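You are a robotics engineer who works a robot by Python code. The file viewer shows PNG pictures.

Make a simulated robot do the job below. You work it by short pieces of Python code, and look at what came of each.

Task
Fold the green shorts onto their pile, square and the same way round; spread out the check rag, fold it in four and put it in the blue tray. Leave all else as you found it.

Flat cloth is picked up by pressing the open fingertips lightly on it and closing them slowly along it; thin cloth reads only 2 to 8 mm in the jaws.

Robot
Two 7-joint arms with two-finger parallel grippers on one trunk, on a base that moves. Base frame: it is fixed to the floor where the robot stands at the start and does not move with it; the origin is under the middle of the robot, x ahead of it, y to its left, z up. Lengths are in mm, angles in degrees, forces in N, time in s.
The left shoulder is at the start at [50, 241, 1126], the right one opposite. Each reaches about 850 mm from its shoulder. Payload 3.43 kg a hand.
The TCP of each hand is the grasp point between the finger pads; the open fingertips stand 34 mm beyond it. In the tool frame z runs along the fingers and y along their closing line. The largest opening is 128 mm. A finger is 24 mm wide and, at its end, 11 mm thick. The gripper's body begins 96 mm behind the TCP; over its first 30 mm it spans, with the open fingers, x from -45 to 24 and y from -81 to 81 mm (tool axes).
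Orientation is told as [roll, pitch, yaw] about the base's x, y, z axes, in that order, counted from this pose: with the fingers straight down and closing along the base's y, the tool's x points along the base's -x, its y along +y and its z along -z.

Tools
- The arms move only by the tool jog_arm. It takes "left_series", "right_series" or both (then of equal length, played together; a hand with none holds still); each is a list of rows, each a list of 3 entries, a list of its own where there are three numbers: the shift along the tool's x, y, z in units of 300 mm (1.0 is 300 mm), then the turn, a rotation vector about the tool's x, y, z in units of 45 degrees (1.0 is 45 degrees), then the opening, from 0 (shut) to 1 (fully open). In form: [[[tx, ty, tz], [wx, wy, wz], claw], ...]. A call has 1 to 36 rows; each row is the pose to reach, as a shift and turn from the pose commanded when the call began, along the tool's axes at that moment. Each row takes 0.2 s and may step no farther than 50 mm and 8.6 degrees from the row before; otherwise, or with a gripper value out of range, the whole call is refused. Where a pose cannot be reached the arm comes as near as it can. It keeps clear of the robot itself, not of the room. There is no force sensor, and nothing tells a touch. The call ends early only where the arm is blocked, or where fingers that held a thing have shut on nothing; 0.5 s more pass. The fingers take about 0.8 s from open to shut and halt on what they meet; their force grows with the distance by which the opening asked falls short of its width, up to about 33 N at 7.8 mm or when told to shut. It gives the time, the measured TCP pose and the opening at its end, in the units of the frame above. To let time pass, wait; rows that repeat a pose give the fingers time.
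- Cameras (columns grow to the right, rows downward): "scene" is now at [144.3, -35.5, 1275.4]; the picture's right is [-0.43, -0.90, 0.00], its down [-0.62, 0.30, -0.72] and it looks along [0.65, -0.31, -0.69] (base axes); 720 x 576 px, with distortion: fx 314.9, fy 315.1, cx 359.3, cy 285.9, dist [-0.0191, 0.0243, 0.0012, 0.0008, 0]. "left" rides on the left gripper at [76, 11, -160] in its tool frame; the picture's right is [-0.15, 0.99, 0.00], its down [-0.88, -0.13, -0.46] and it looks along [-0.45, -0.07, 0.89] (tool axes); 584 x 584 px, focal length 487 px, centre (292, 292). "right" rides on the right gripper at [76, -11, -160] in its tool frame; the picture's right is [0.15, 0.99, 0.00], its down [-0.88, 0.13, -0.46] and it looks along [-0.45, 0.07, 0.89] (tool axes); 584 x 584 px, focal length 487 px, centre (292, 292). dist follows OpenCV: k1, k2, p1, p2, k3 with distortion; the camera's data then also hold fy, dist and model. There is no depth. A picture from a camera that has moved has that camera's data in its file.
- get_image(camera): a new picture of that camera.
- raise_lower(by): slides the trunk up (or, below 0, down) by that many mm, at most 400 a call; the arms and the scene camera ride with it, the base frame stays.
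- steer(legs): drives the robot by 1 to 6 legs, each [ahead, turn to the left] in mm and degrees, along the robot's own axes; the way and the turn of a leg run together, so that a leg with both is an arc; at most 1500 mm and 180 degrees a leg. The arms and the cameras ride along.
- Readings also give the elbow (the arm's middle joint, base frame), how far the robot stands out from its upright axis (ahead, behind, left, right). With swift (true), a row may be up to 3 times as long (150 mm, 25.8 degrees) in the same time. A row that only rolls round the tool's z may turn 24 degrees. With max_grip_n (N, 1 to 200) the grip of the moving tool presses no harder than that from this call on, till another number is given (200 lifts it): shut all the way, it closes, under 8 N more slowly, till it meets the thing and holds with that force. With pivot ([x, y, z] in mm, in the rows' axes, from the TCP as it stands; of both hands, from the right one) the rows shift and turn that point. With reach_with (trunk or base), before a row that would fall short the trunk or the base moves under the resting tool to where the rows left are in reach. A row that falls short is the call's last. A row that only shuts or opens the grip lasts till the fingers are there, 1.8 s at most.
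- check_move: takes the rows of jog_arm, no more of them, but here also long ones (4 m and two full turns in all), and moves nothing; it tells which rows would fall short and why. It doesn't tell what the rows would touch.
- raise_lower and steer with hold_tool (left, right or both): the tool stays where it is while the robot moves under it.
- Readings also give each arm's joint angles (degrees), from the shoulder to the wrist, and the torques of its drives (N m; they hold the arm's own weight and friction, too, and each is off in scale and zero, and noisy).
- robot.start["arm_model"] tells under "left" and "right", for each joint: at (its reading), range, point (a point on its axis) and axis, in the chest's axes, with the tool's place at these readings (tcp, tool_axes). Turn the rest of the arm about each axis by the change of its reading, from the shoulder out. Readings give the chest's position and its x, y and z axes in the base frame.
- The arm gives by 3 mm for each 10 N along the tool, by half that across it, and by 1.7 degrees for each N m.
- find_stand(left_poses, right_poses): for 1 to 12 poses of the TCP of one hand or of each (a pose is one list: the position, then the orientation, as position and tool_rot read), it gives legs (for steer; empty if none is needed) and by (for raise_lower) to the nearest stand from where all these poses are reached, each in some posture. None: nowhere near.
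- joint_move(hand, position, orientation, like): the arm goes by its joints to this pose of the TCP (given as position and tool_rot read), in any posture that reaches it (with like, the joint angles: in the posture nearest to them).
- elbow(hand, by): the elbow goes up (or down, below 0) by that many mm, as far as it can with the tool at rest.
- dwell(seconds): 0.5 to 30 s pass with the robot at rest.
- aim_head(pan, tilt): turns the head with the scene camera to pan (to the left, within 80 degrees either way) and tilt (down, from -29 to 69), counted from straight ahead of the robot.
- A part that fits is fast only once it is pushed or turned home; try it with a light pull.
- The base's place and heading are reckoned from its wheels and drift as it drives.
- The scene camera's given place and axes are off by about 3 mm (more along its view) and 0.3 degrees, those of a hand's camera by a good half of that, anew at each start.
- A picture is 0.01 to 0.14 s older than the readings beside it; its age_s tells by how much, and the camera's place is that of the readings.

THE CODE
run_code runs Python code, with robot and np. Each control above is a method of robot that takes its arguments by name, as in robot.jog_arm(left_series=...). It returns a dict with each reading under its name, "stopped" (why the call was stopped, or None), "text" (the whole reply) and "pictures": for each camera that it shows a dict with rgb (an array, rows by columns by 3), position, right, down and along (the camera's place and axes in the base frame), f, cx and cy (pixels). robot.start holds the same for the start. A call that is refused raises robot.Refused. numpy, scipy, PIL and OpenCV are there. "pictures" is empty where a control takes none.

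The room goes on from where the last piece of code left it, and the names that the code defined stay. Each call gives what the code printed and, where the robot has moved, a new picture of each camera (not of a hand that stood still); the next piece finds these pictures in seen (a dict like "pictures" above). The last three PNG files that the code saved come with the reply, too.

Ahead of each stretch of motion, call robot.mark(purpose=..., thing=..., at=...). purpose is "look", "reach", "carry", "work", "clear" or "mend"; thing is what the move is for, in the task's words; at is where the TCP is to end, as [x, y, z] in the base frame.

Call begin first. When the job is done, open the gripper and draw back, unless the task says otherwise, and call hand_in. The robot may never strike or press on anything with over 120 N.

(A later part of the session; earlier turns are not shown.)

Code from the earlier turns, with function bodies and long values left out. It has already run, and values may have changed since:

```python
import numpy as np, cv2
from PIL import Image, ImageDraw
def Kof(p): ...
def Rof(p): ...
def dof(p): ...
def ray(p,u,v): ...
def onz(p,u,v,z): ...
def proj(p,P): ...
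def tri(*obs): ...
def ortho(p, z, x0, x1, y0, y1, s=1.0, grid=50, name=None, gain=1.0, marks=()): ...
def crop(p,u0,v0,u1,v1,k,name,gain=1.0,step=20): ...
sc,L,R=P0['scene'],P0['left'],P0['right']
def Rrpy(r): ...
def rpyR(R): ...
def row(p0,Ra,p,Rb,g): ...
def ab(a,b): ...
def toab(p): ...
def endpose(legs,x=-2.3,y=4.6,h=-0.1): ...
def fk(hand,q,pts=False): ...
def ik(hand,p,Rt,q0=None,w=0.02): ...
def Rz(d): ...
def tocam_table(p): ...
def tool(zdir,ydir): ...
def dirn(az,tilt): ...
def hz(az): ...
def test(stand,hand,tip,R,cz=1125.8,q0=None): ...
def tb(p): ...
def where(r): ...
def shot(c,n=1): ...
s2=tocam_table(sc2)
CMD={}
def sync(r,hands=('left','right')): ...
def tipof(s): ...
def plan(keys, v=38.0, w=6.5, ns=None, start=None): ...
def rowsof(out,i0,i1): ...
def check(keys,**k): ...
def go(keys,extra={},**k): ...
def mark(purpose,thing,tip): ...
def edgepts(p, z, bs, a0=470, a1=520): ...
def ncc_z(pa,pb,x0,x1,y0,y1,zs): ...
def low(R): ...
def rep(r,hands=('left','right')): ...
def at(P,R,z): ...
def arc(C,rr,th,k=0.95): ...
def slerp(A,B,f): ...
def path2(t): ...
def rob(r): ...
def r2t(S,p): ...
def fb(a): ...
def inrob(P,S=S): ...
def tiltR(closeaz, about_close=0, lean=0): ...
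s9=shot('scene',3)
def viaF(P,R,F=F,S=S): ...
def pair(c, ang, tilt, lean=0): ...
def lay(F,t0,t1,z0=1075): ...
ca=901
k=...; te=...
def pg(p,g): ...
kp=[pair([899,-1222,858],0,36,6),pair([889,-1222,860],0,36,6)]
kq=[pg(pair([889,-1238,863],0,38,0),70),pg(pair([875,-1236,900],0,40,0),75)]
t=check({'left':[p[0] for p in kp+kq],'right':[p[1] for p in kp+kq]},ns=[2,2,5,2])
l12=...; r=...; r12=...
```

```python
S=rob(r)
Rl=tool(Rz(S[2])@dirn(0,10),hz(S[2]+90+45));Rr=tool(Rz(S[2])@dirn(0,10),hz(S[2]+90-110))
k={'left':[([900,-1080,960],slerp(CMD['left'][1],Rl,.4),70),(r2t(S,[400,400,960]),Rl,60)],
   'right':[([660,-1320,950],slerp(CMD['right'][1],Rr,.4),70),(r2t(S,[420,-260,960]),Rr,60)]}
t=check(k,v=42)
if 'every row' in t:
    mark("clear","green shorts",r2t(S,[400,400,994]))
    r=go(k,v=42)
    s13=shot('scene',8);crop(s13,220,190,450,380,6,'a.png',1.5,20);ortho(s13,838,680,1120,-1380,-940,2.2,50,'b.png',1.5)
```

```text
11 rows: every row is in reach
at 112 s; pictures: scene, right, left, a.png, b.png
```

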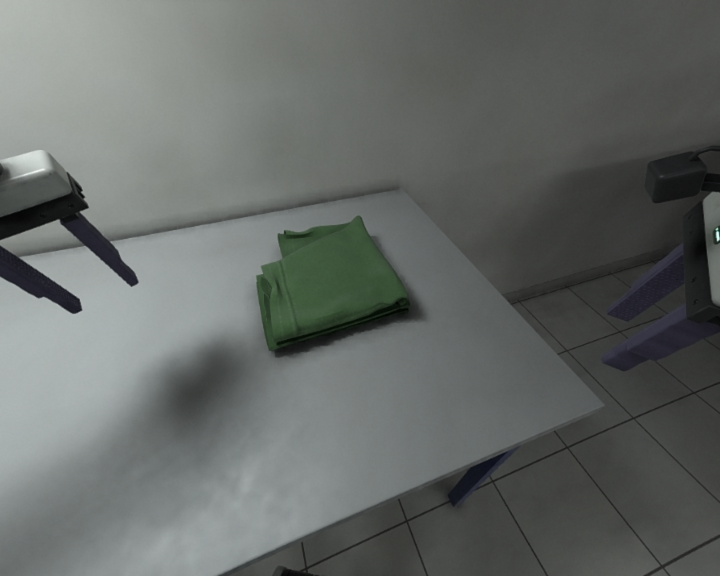

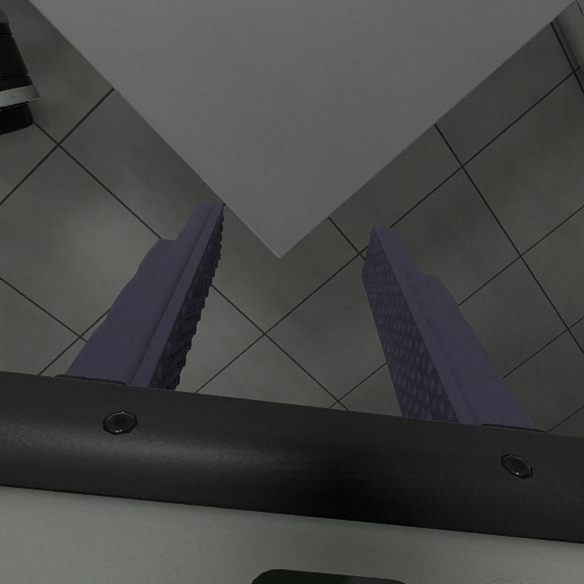

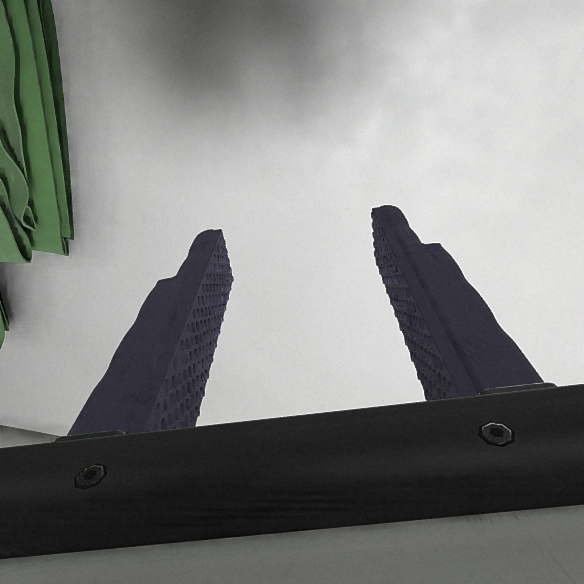

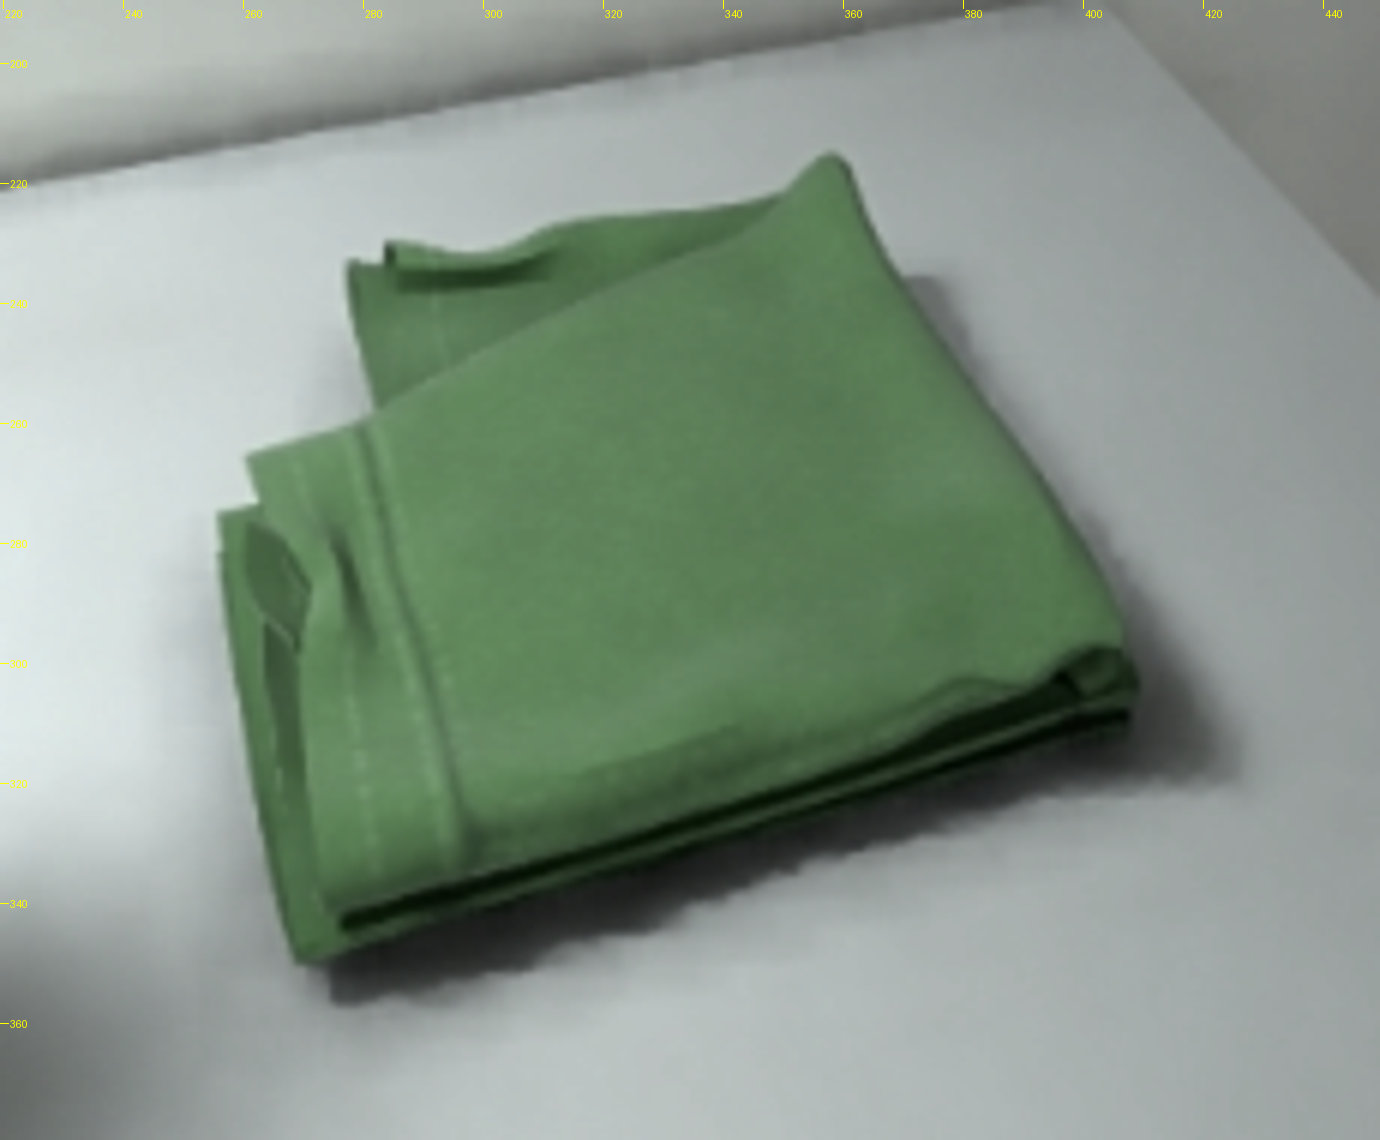

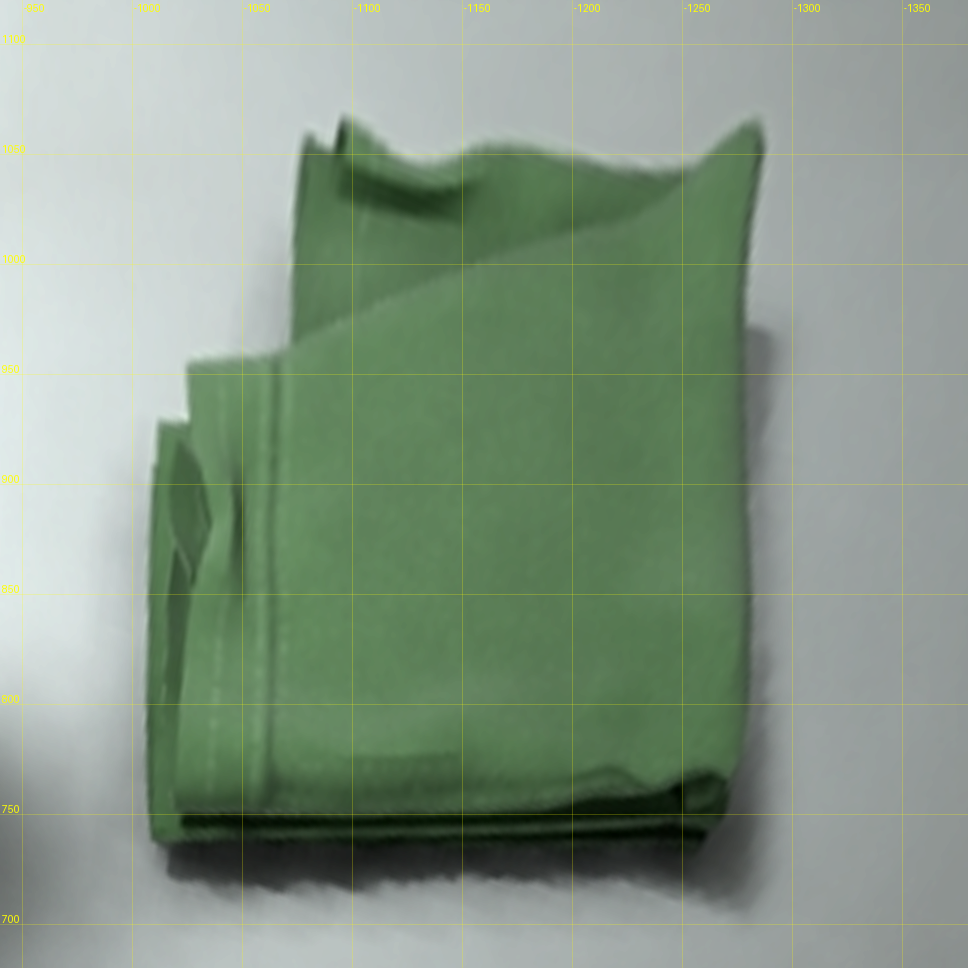

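```python
L0=tocam_table(L)
ortho(s2,815,480,800,-160,220,3,50,'a.png',1.5);ortho(s9,815,480,800,-160,220,3,50,'b.png',1.6);ortho(L0,815,480,800,-160,220,3,50,'c.png',1.3);
```

```text
at 112 s; pictures: a.png, b.png, c.png
```

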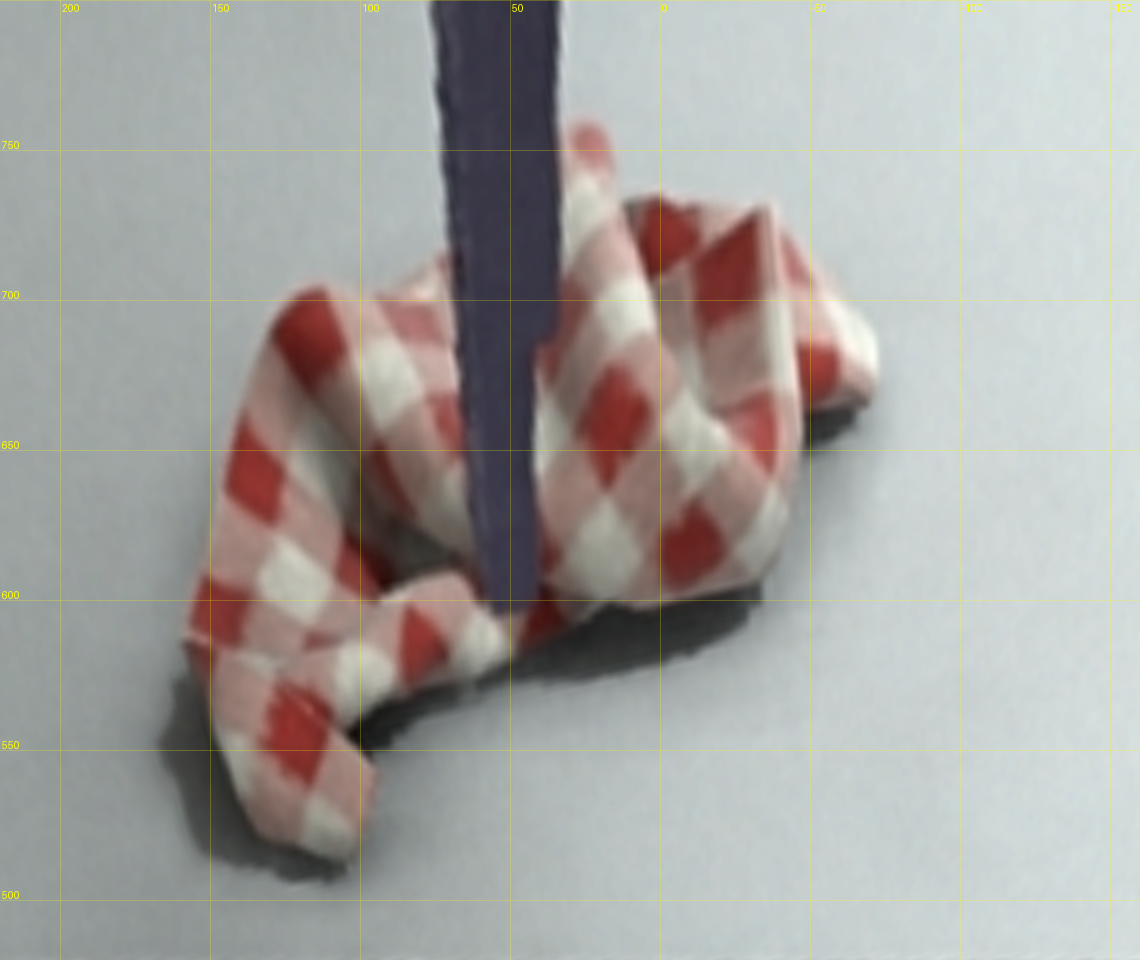

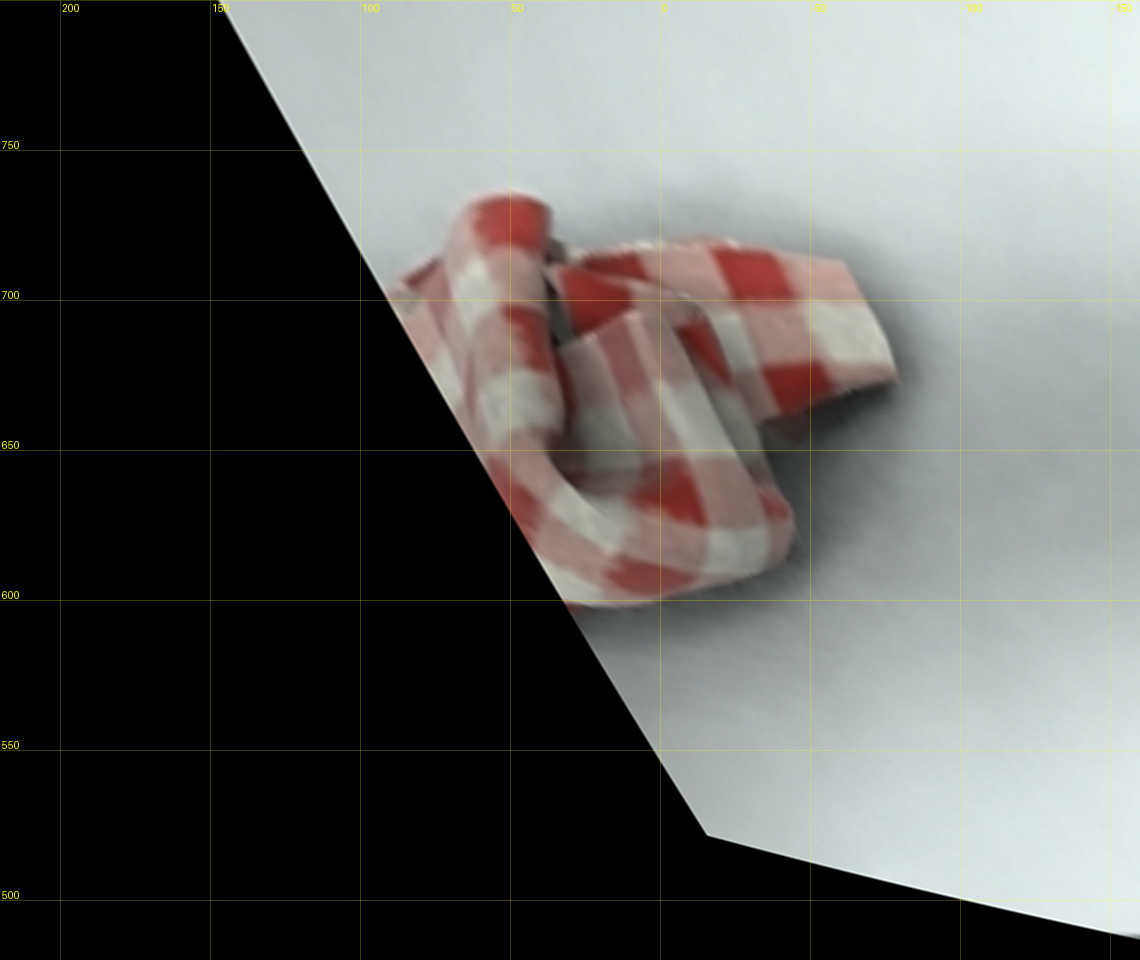

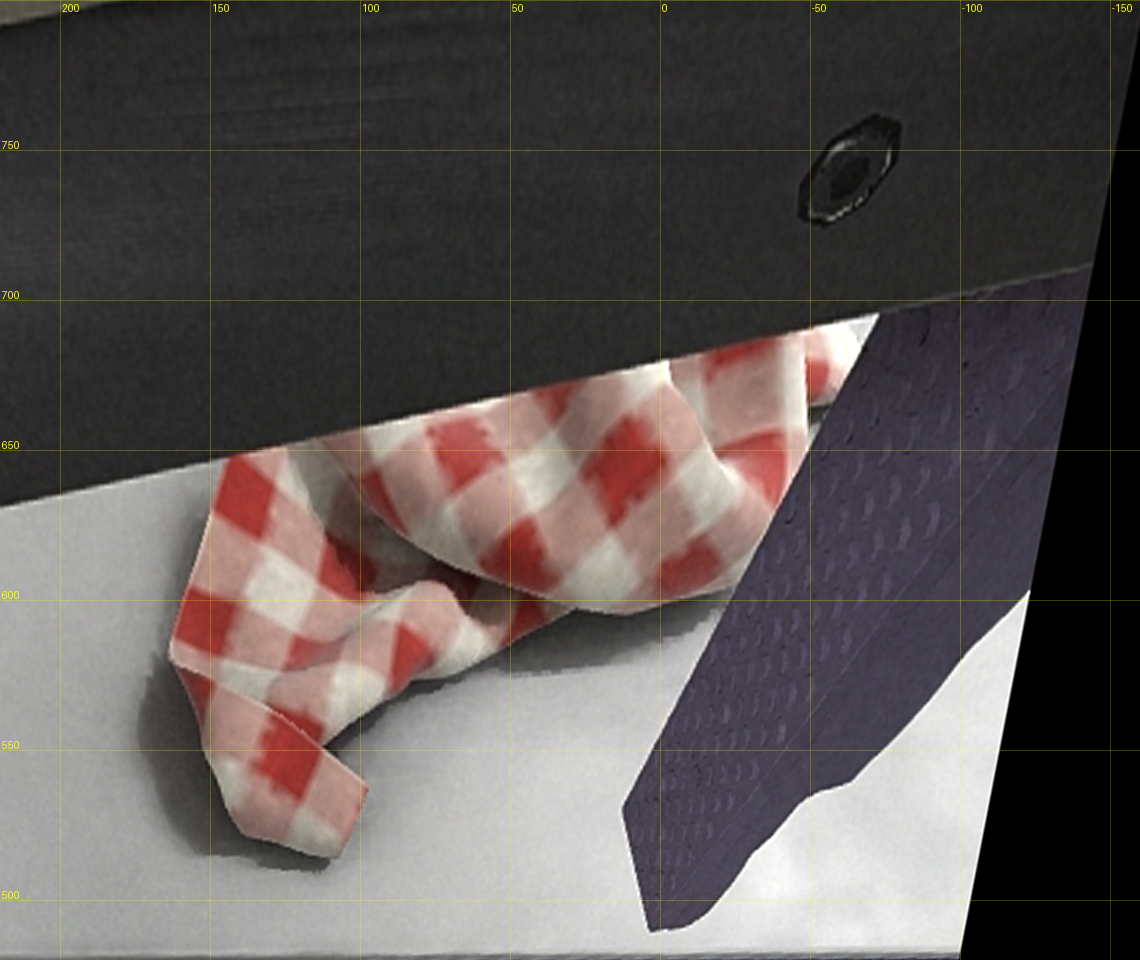

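```python
mark("reach","check rag",[655,300,994])
r=robot.steer(legs=[[0,-60.3],[-887,0],[0,88.5]]);where(r);sync(r)
s14=shot('scene',10);l14=shot('left',4)
Image.fromarray(s14['rgb']).resize((1440,1152),Image.LANCZOS).save('a.png')
ortho(s14,815,470,800,-160,220,3,50,'b.png',1.5);
```

```text
robot a,b,heading [260. -97.] -0.7 stopped None chest z 1125.5
left tcp [654.2 297.8 993.3] tip [660.1 297.8 959.8] z [ 0.17 -0.   -0.98] y [-0.69  0.72 -0.12] w 60.2 q [ 136.   82. -120.  116.  -83.   93. -102.] tq [5.35, -6.84, 5.71, -1.56, -0.03, -0.15, -0.06]
right tcp [ 671.7 -362.   993.6] tip [ 677.6 -362.   960.1] z [ 0.18  0.   -0.98] y [ 0.92 -0.35  0.16] w 60.5 q [ 128.   60. -115.  120.  -78.   83.  -13.] tq [9.59, -3.58, 5.95, -1.75, -0.11, -0.24, -0.02]
at 123 s; pictures: scene, right, left, a.png, b.png
```

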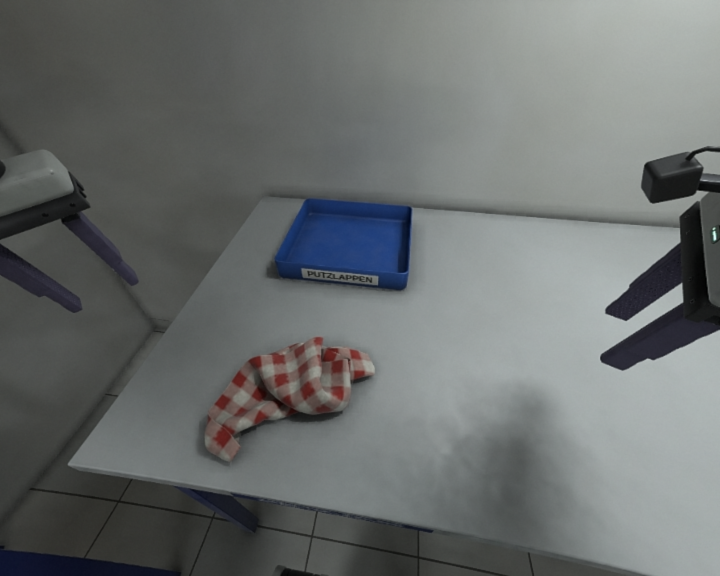

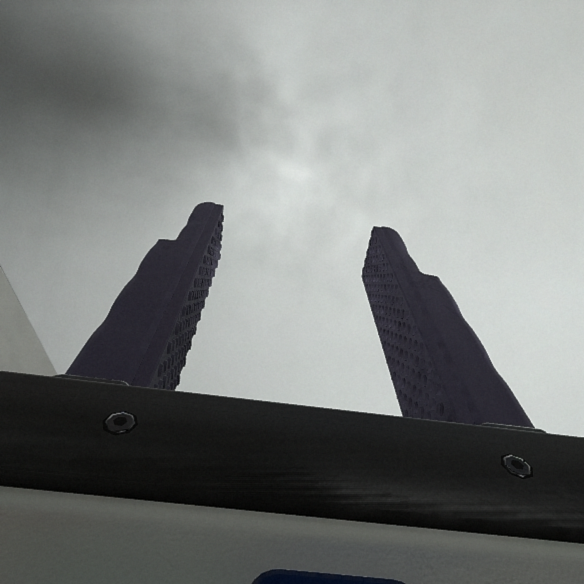

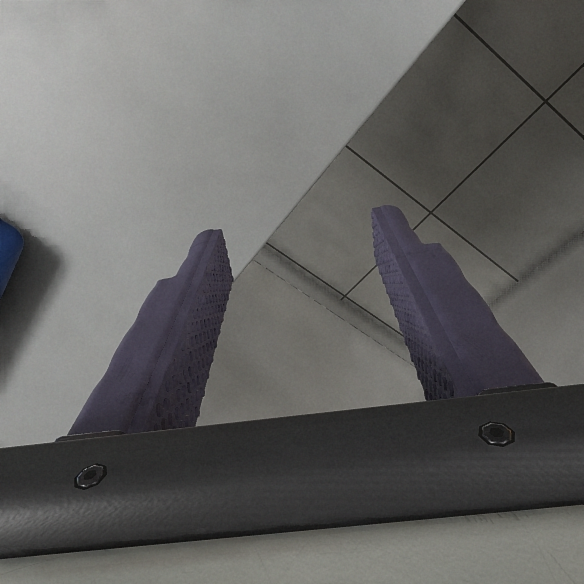

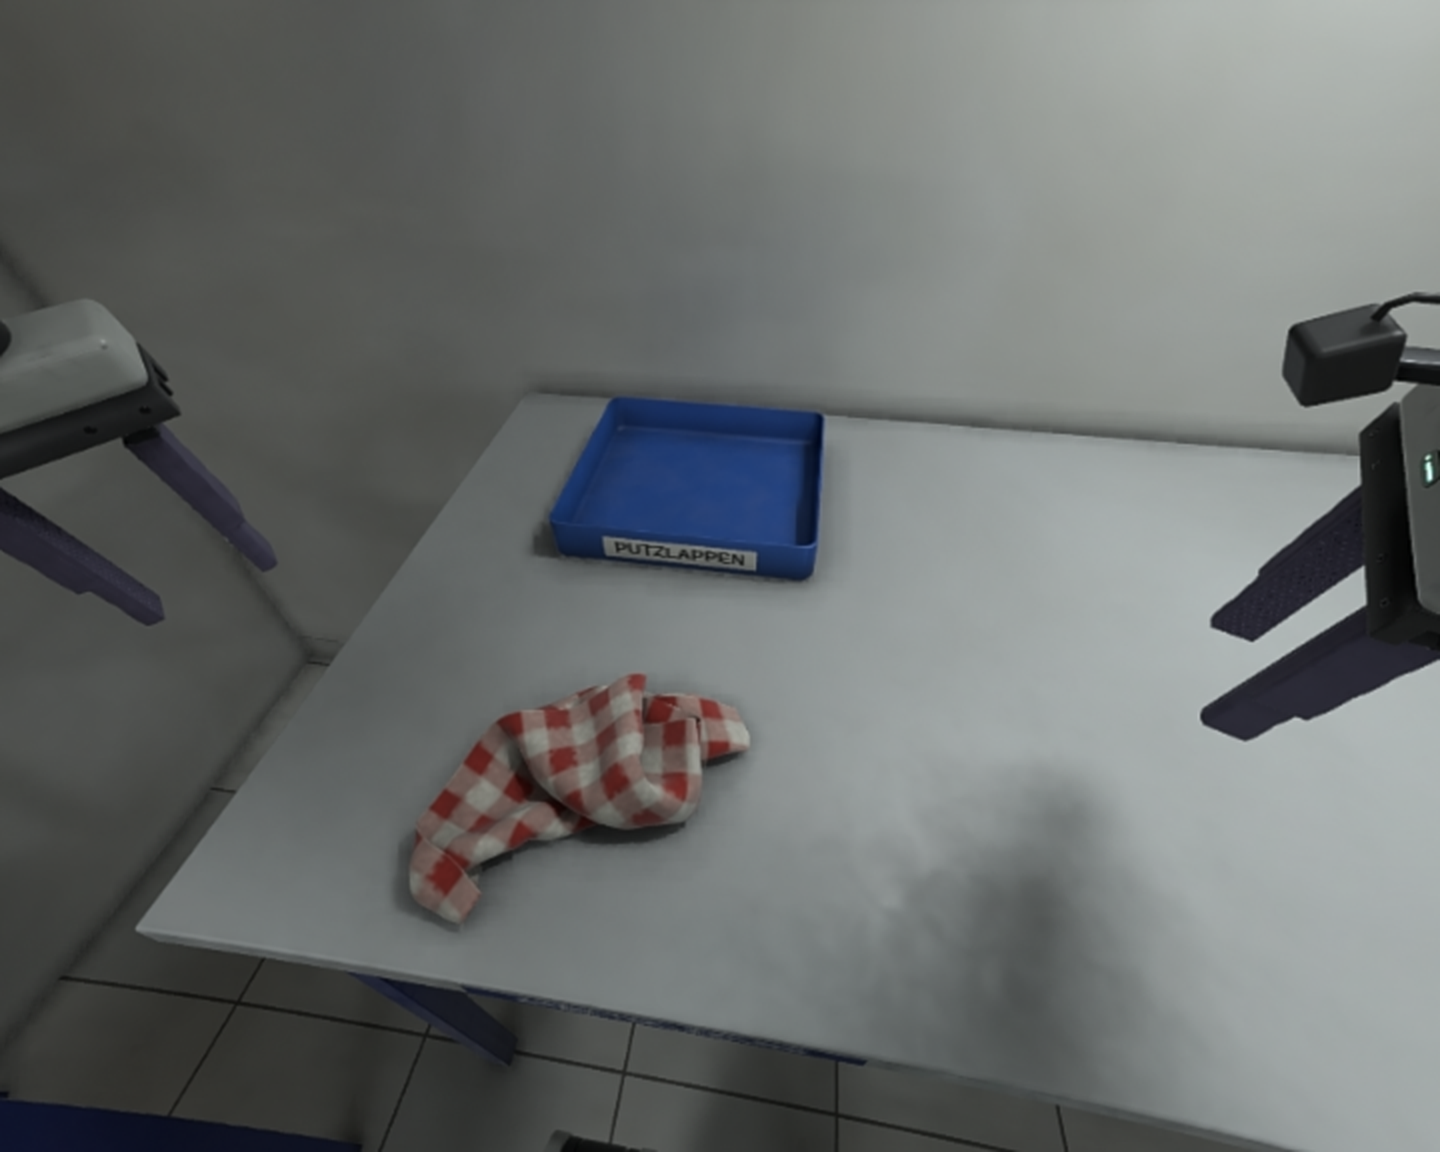

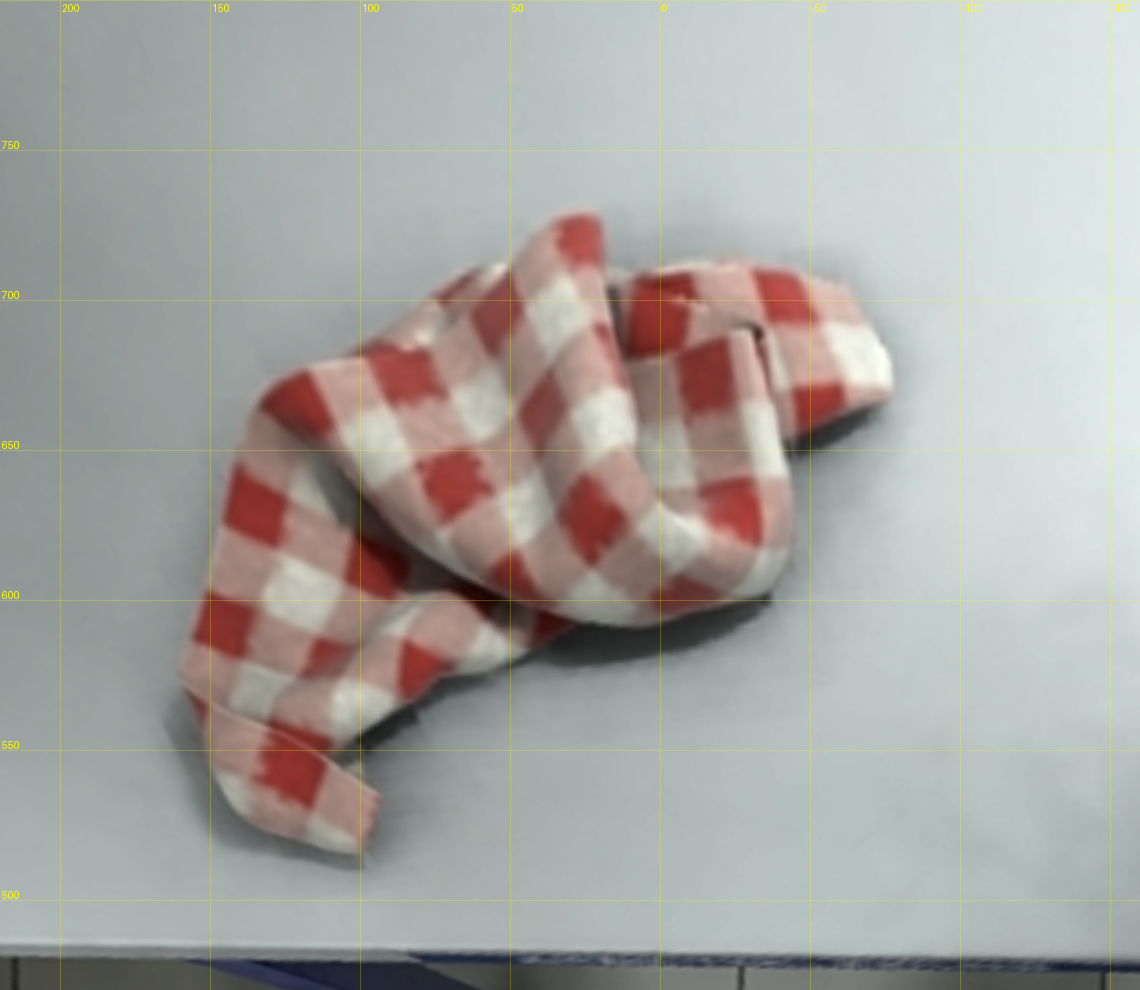

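```python
Rl=tool(dirn(-30,4),hz(55));Rr=tool(dirn(60,8),hz(90-175))
k={'left':[([610,220,955],slerp(CMD['left'][1],Rl,.5),100),([575,125,945],Rl,120)],
   'right':[([690,-220,955],slerp(CMD['right'][1],Rr,.5),100),([700,-85,940],Rr,120)]}
t=check(k,v=40)
if 'every row' in t:
    mark("reach","check rag, two corners",[575,125,979])
    r=go(k,v=40);where(r)
    l15=shot('left',8);r15=shot('right',8)
    Image.fromarray(np.clip(l15['rgb'][:440]*1.3,0,255).astype(np.uint8)).resize((1460,1100),Image.LANCZOS).save('a.png')
    Image.fromarray(np.clip(r15['rgb'][:440]*1.3,0,255).astype(np.uint8)).resize((1460,1100),Image.LANCZOS).save('b.png')
```

```text
13 rows: every row is in reach
robot a,b,heading [260. -97.] -0.7 stopped None chest z 1126.2
left tcp [572.3 126.1 979.2] tip [574.4 125.  945.3] z [ 0.06 -0.03 -1.  ] y [0.57 0.82 0.01] w 120.0 q [ 131.   63. -113.  136.  -71.   84. -145.] tq [5.77, -3.23, 4.55, -2.71, -0.06, -0.14, -0.06]
right tcp [697.7 -88.7 973.6] tip [699.9 -84.7 939.9] z [ 0.07  0.12 -0.99] y [ 0.1  -0.99 -0.11] w 120.0 q [ 120.   13. -111.   94.  -63.   68.   67.] tq [12.95, 2.06, 5.87, -2.45, -0.09, -0.29, -0.06]
at 126 s; pictures: scene, right, left, a.png, b.png
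```

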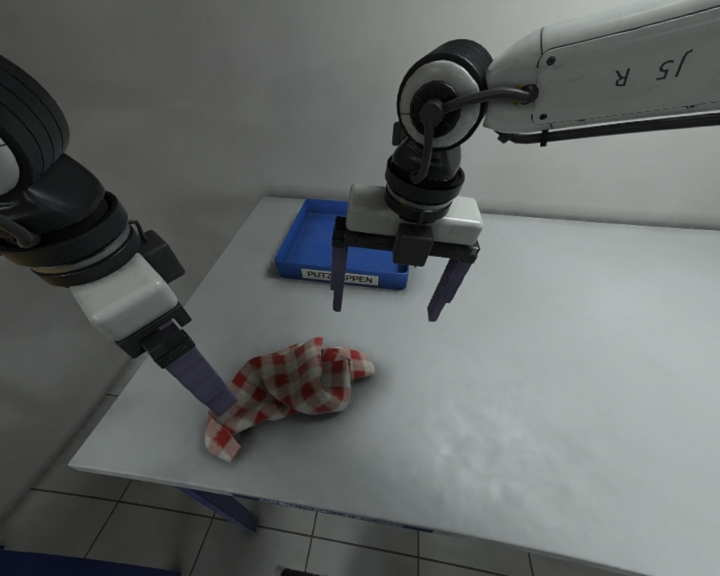

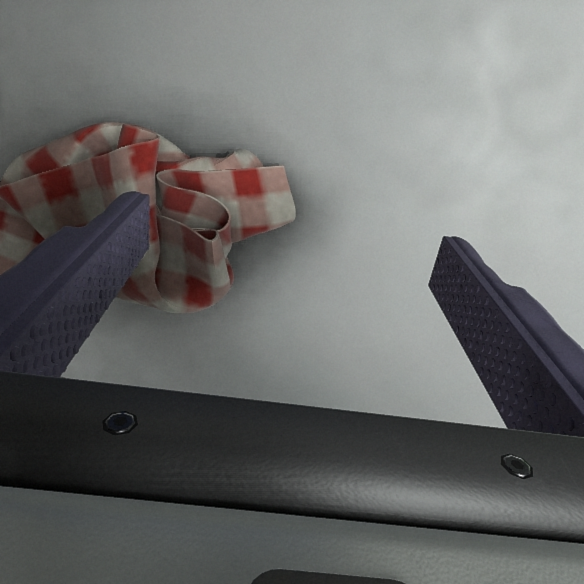

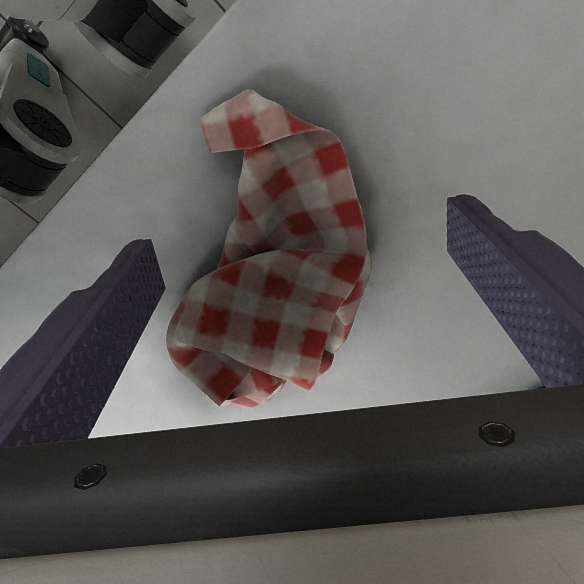

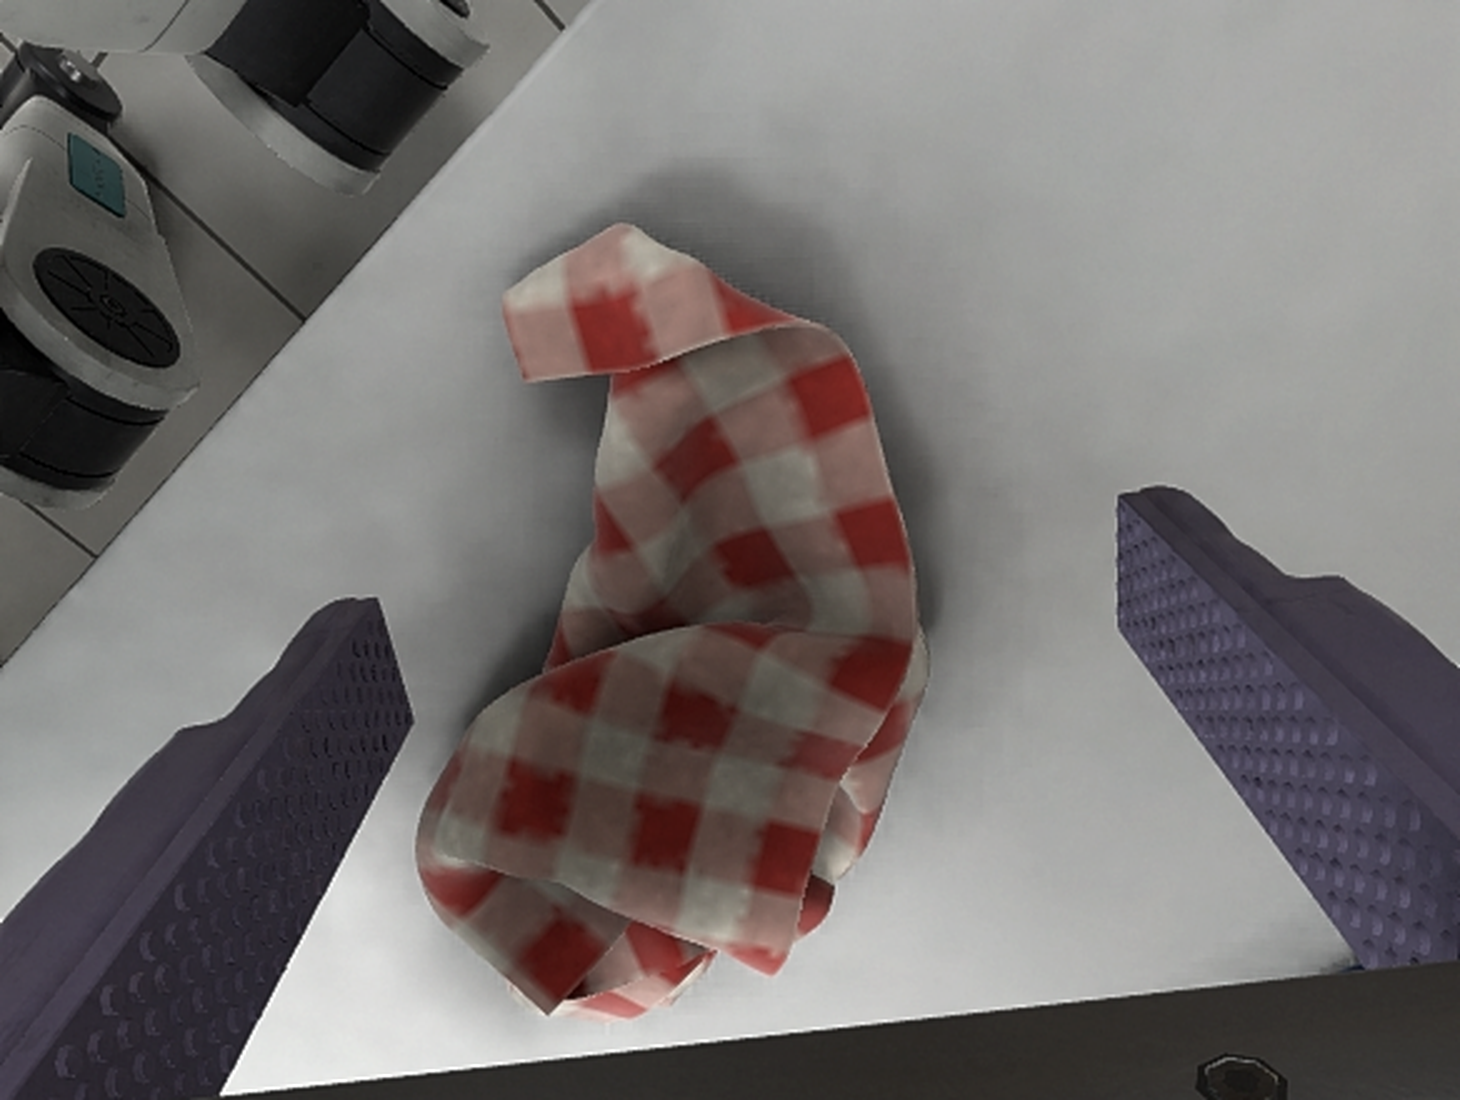

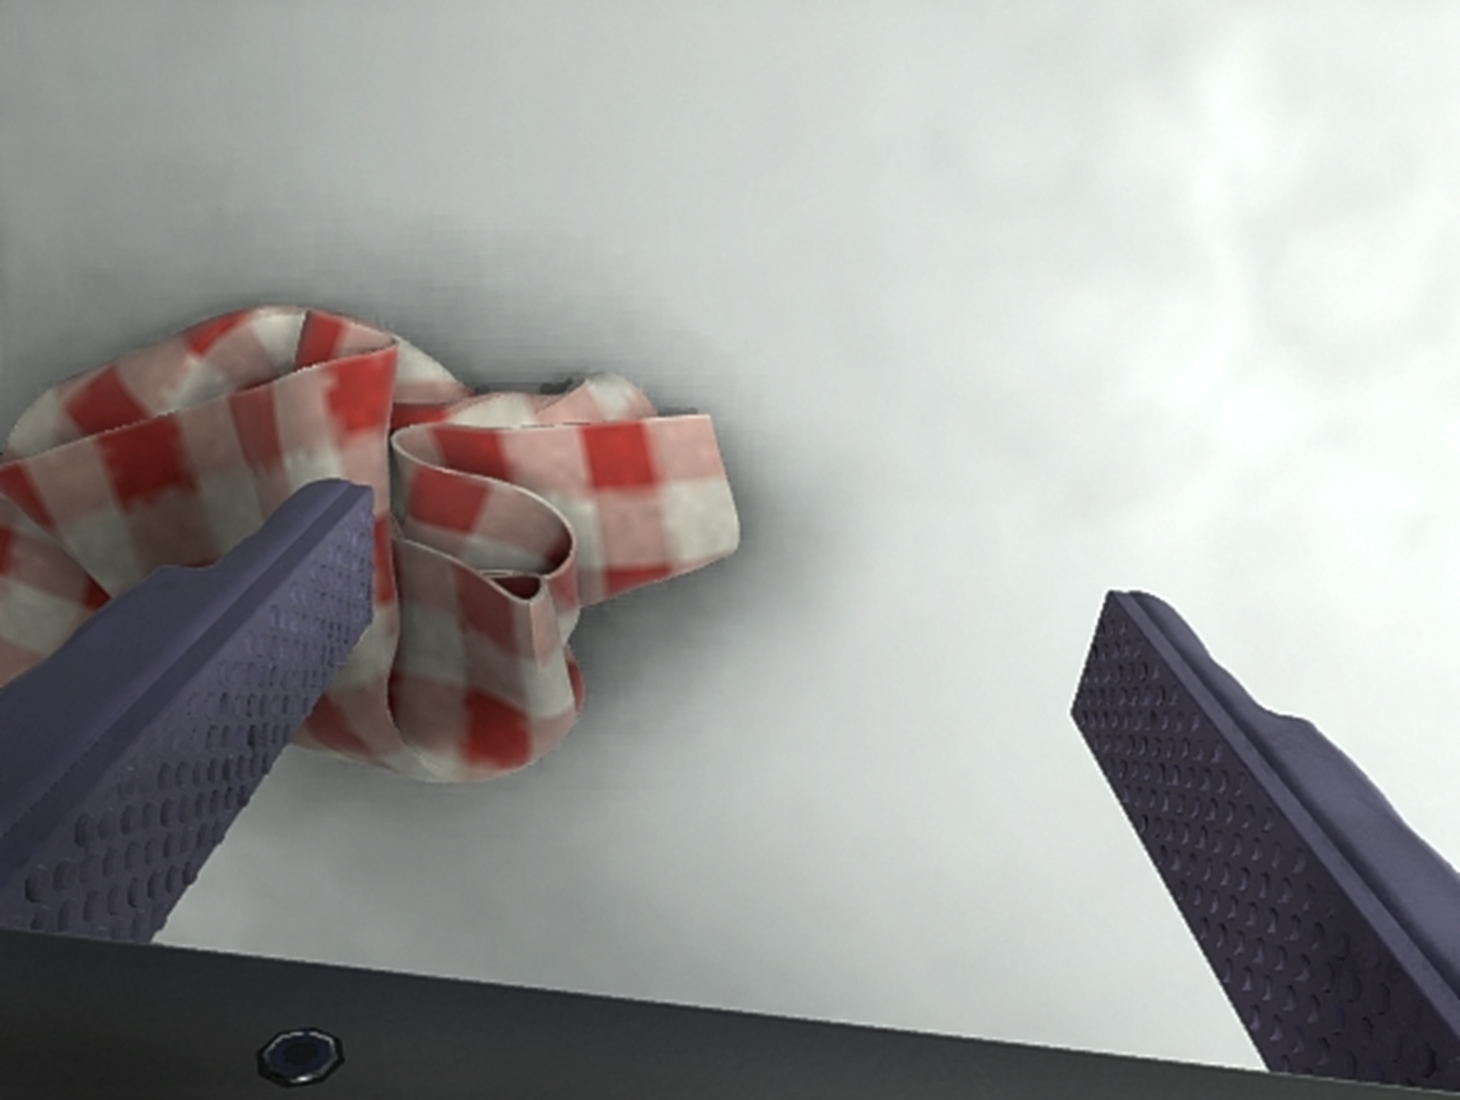

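```python
r15=shot('right',16);l15=shot('left',16)
crop(r15,60,105,250,265,7,'a.png',1.6,10);crop(l15,250,280,390,420,8,'b.png',1.8,10);crop(s14,280,325,385,400,12,'c.png',1.5,10)
```

```text
at 126 s; pictures: a.png, b.png, c.png
```

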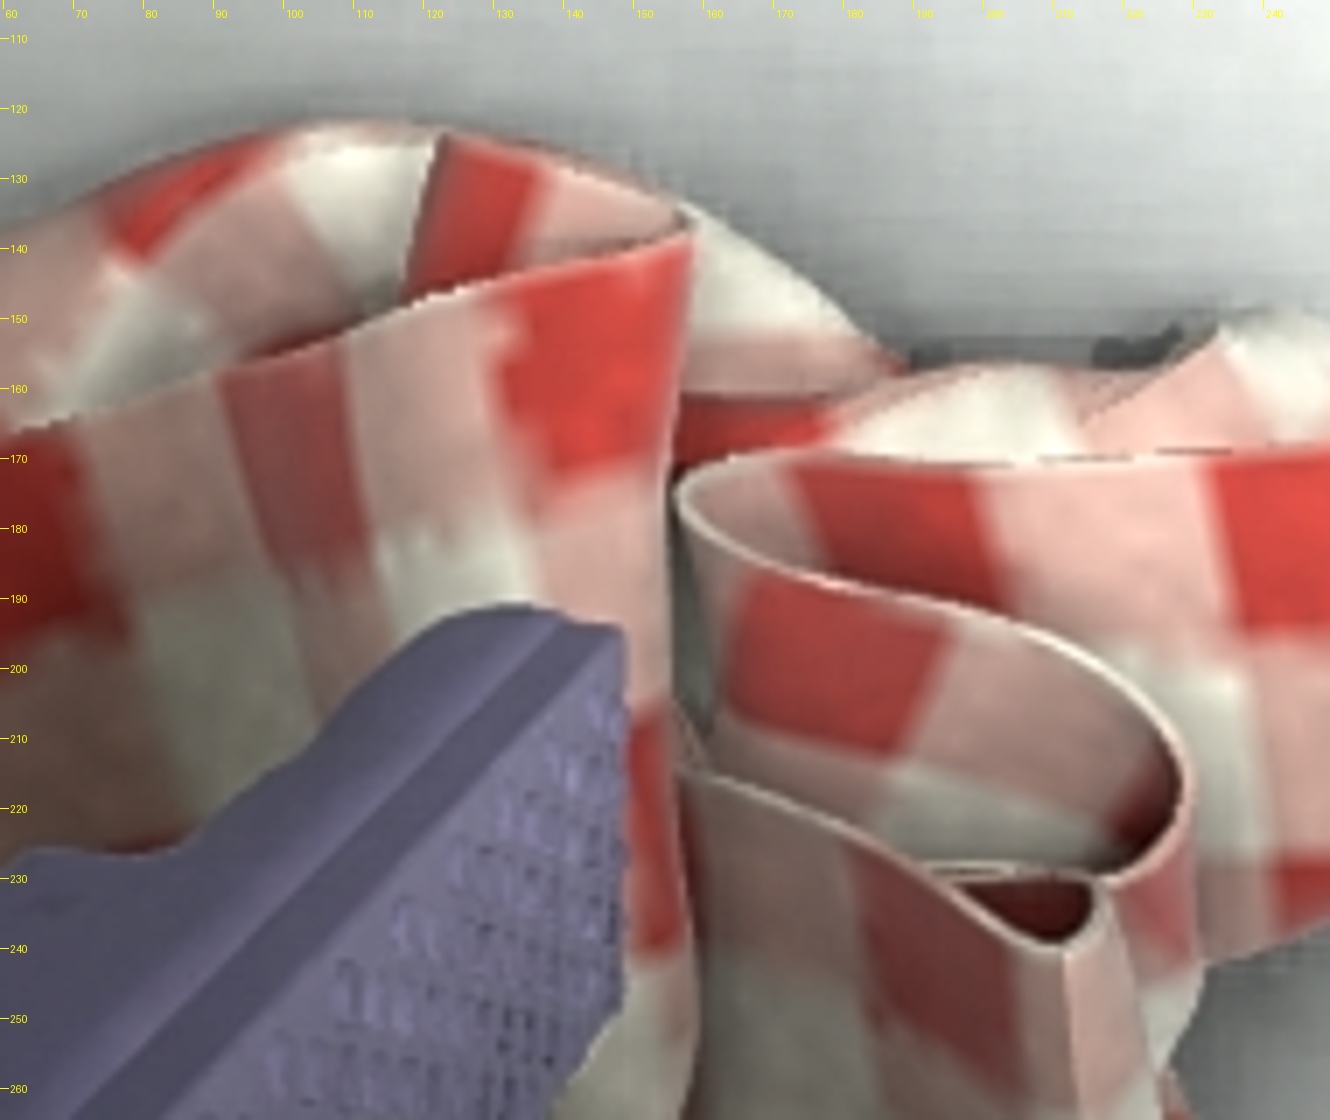

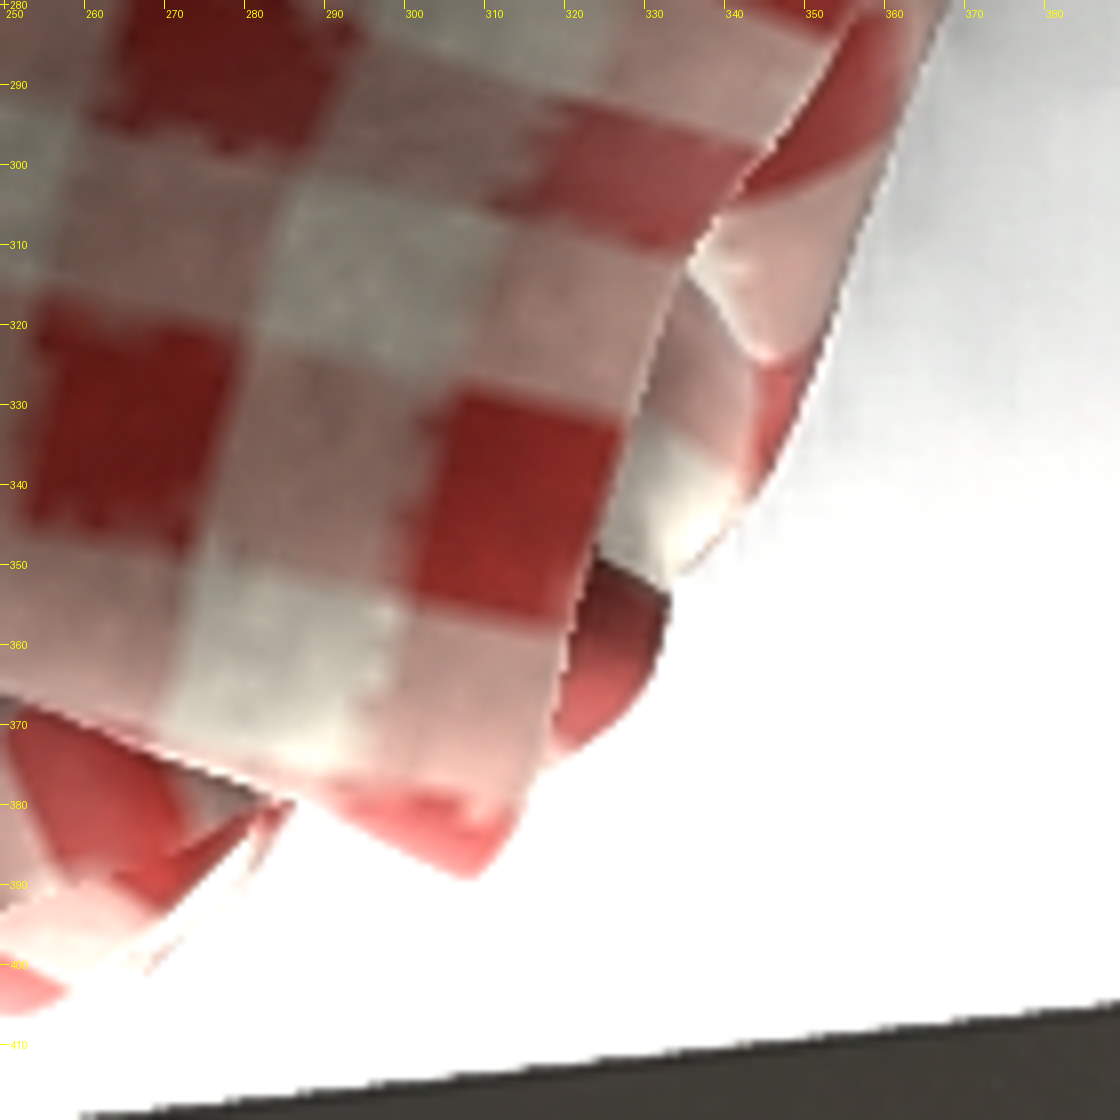

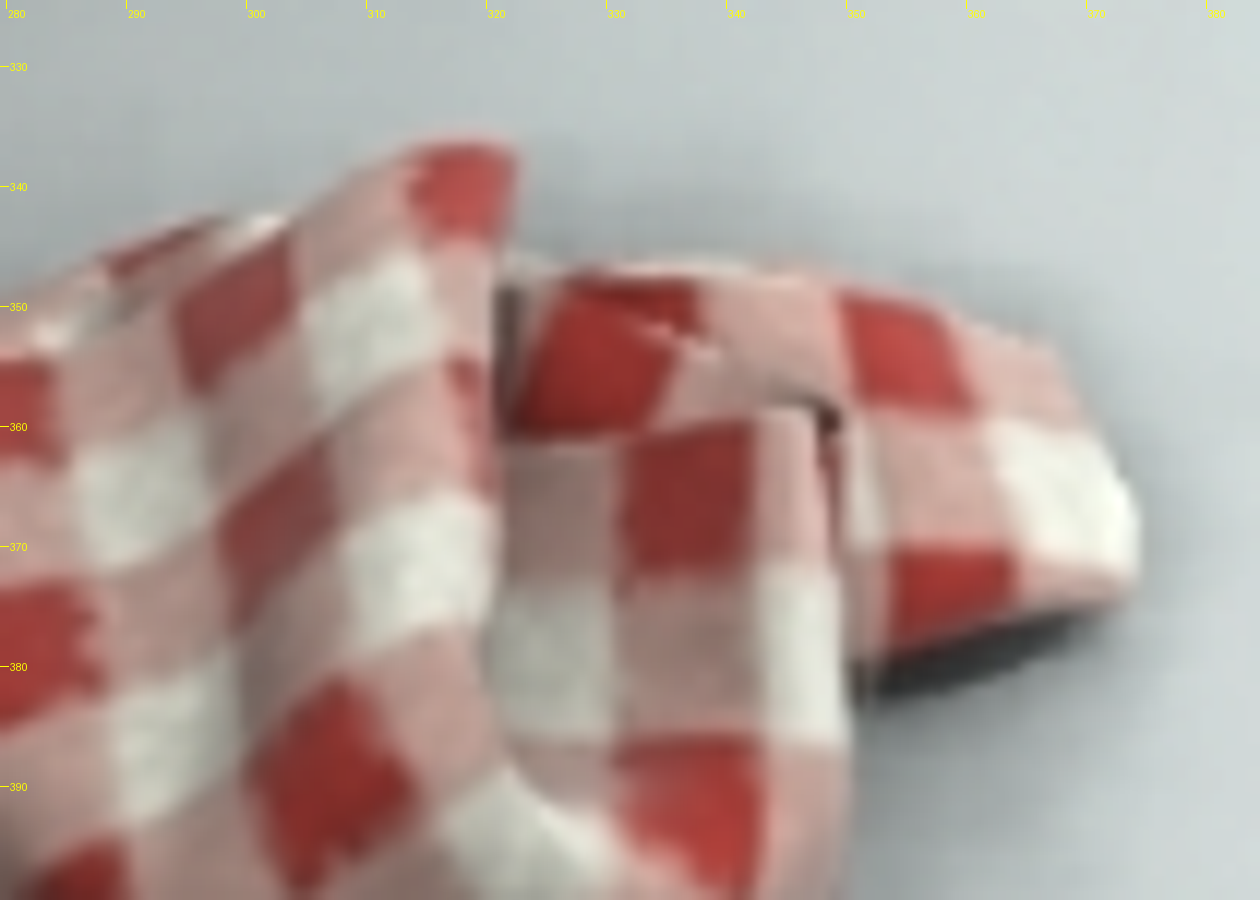

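```python
for nm,obs in {'tip':((r15,158,138),(l15,308.5,389),(s14,322,337)),'C2':((r15,122.5,124),(l15,333,354)),'sq14/15':((r15,108,152),(l15,320,358)),'sq13/14':((r15,90.5,157),(l15,327,333)),
   'ridge':((r15,155.5,206),(s14,319.5,354.5)),'C3':((r15,284,166),(s14,367,353)),
   'C1':((l15,210.5,152),(s14,240,446)),'C1b':((l15,201.5,118),(s14,229,462)),'A1/2':((l15,236,149),(s14,233,436))}.items():
    X,e=tri(*obs);print(nm,X.round(1),np.round(e,1))
crop(l15,185,75,355,215,7,'a.png',1.5,10);crop(s14,195,400,275,475,14,'b.png',1.6,10)
```

```text
tip [711.9  14.3 839.3] [2.2 1.8 1.4]
C2 [711.6  43.1 821.5] [1.1 1.1]
sq14/15 [695.6  42.1 840.2] [0.7 0.7]
sq13/14 [687.4  57.4 830.6] [0.8 0.8]
ridge [671.8   7.9 847. ] [2.4 2.4]
C3 [710.  -62.3 808.4] [1.1 1.1]
C1 [535.4  92.6 817.1] [0.7 0.7]
C1b [517.2 102.3 808.8] [1.3 1.3]
A1/2 [545.4 106.4 819.7] [0.3 0.3]
at 126 s; pictures: a.png, b.png
```

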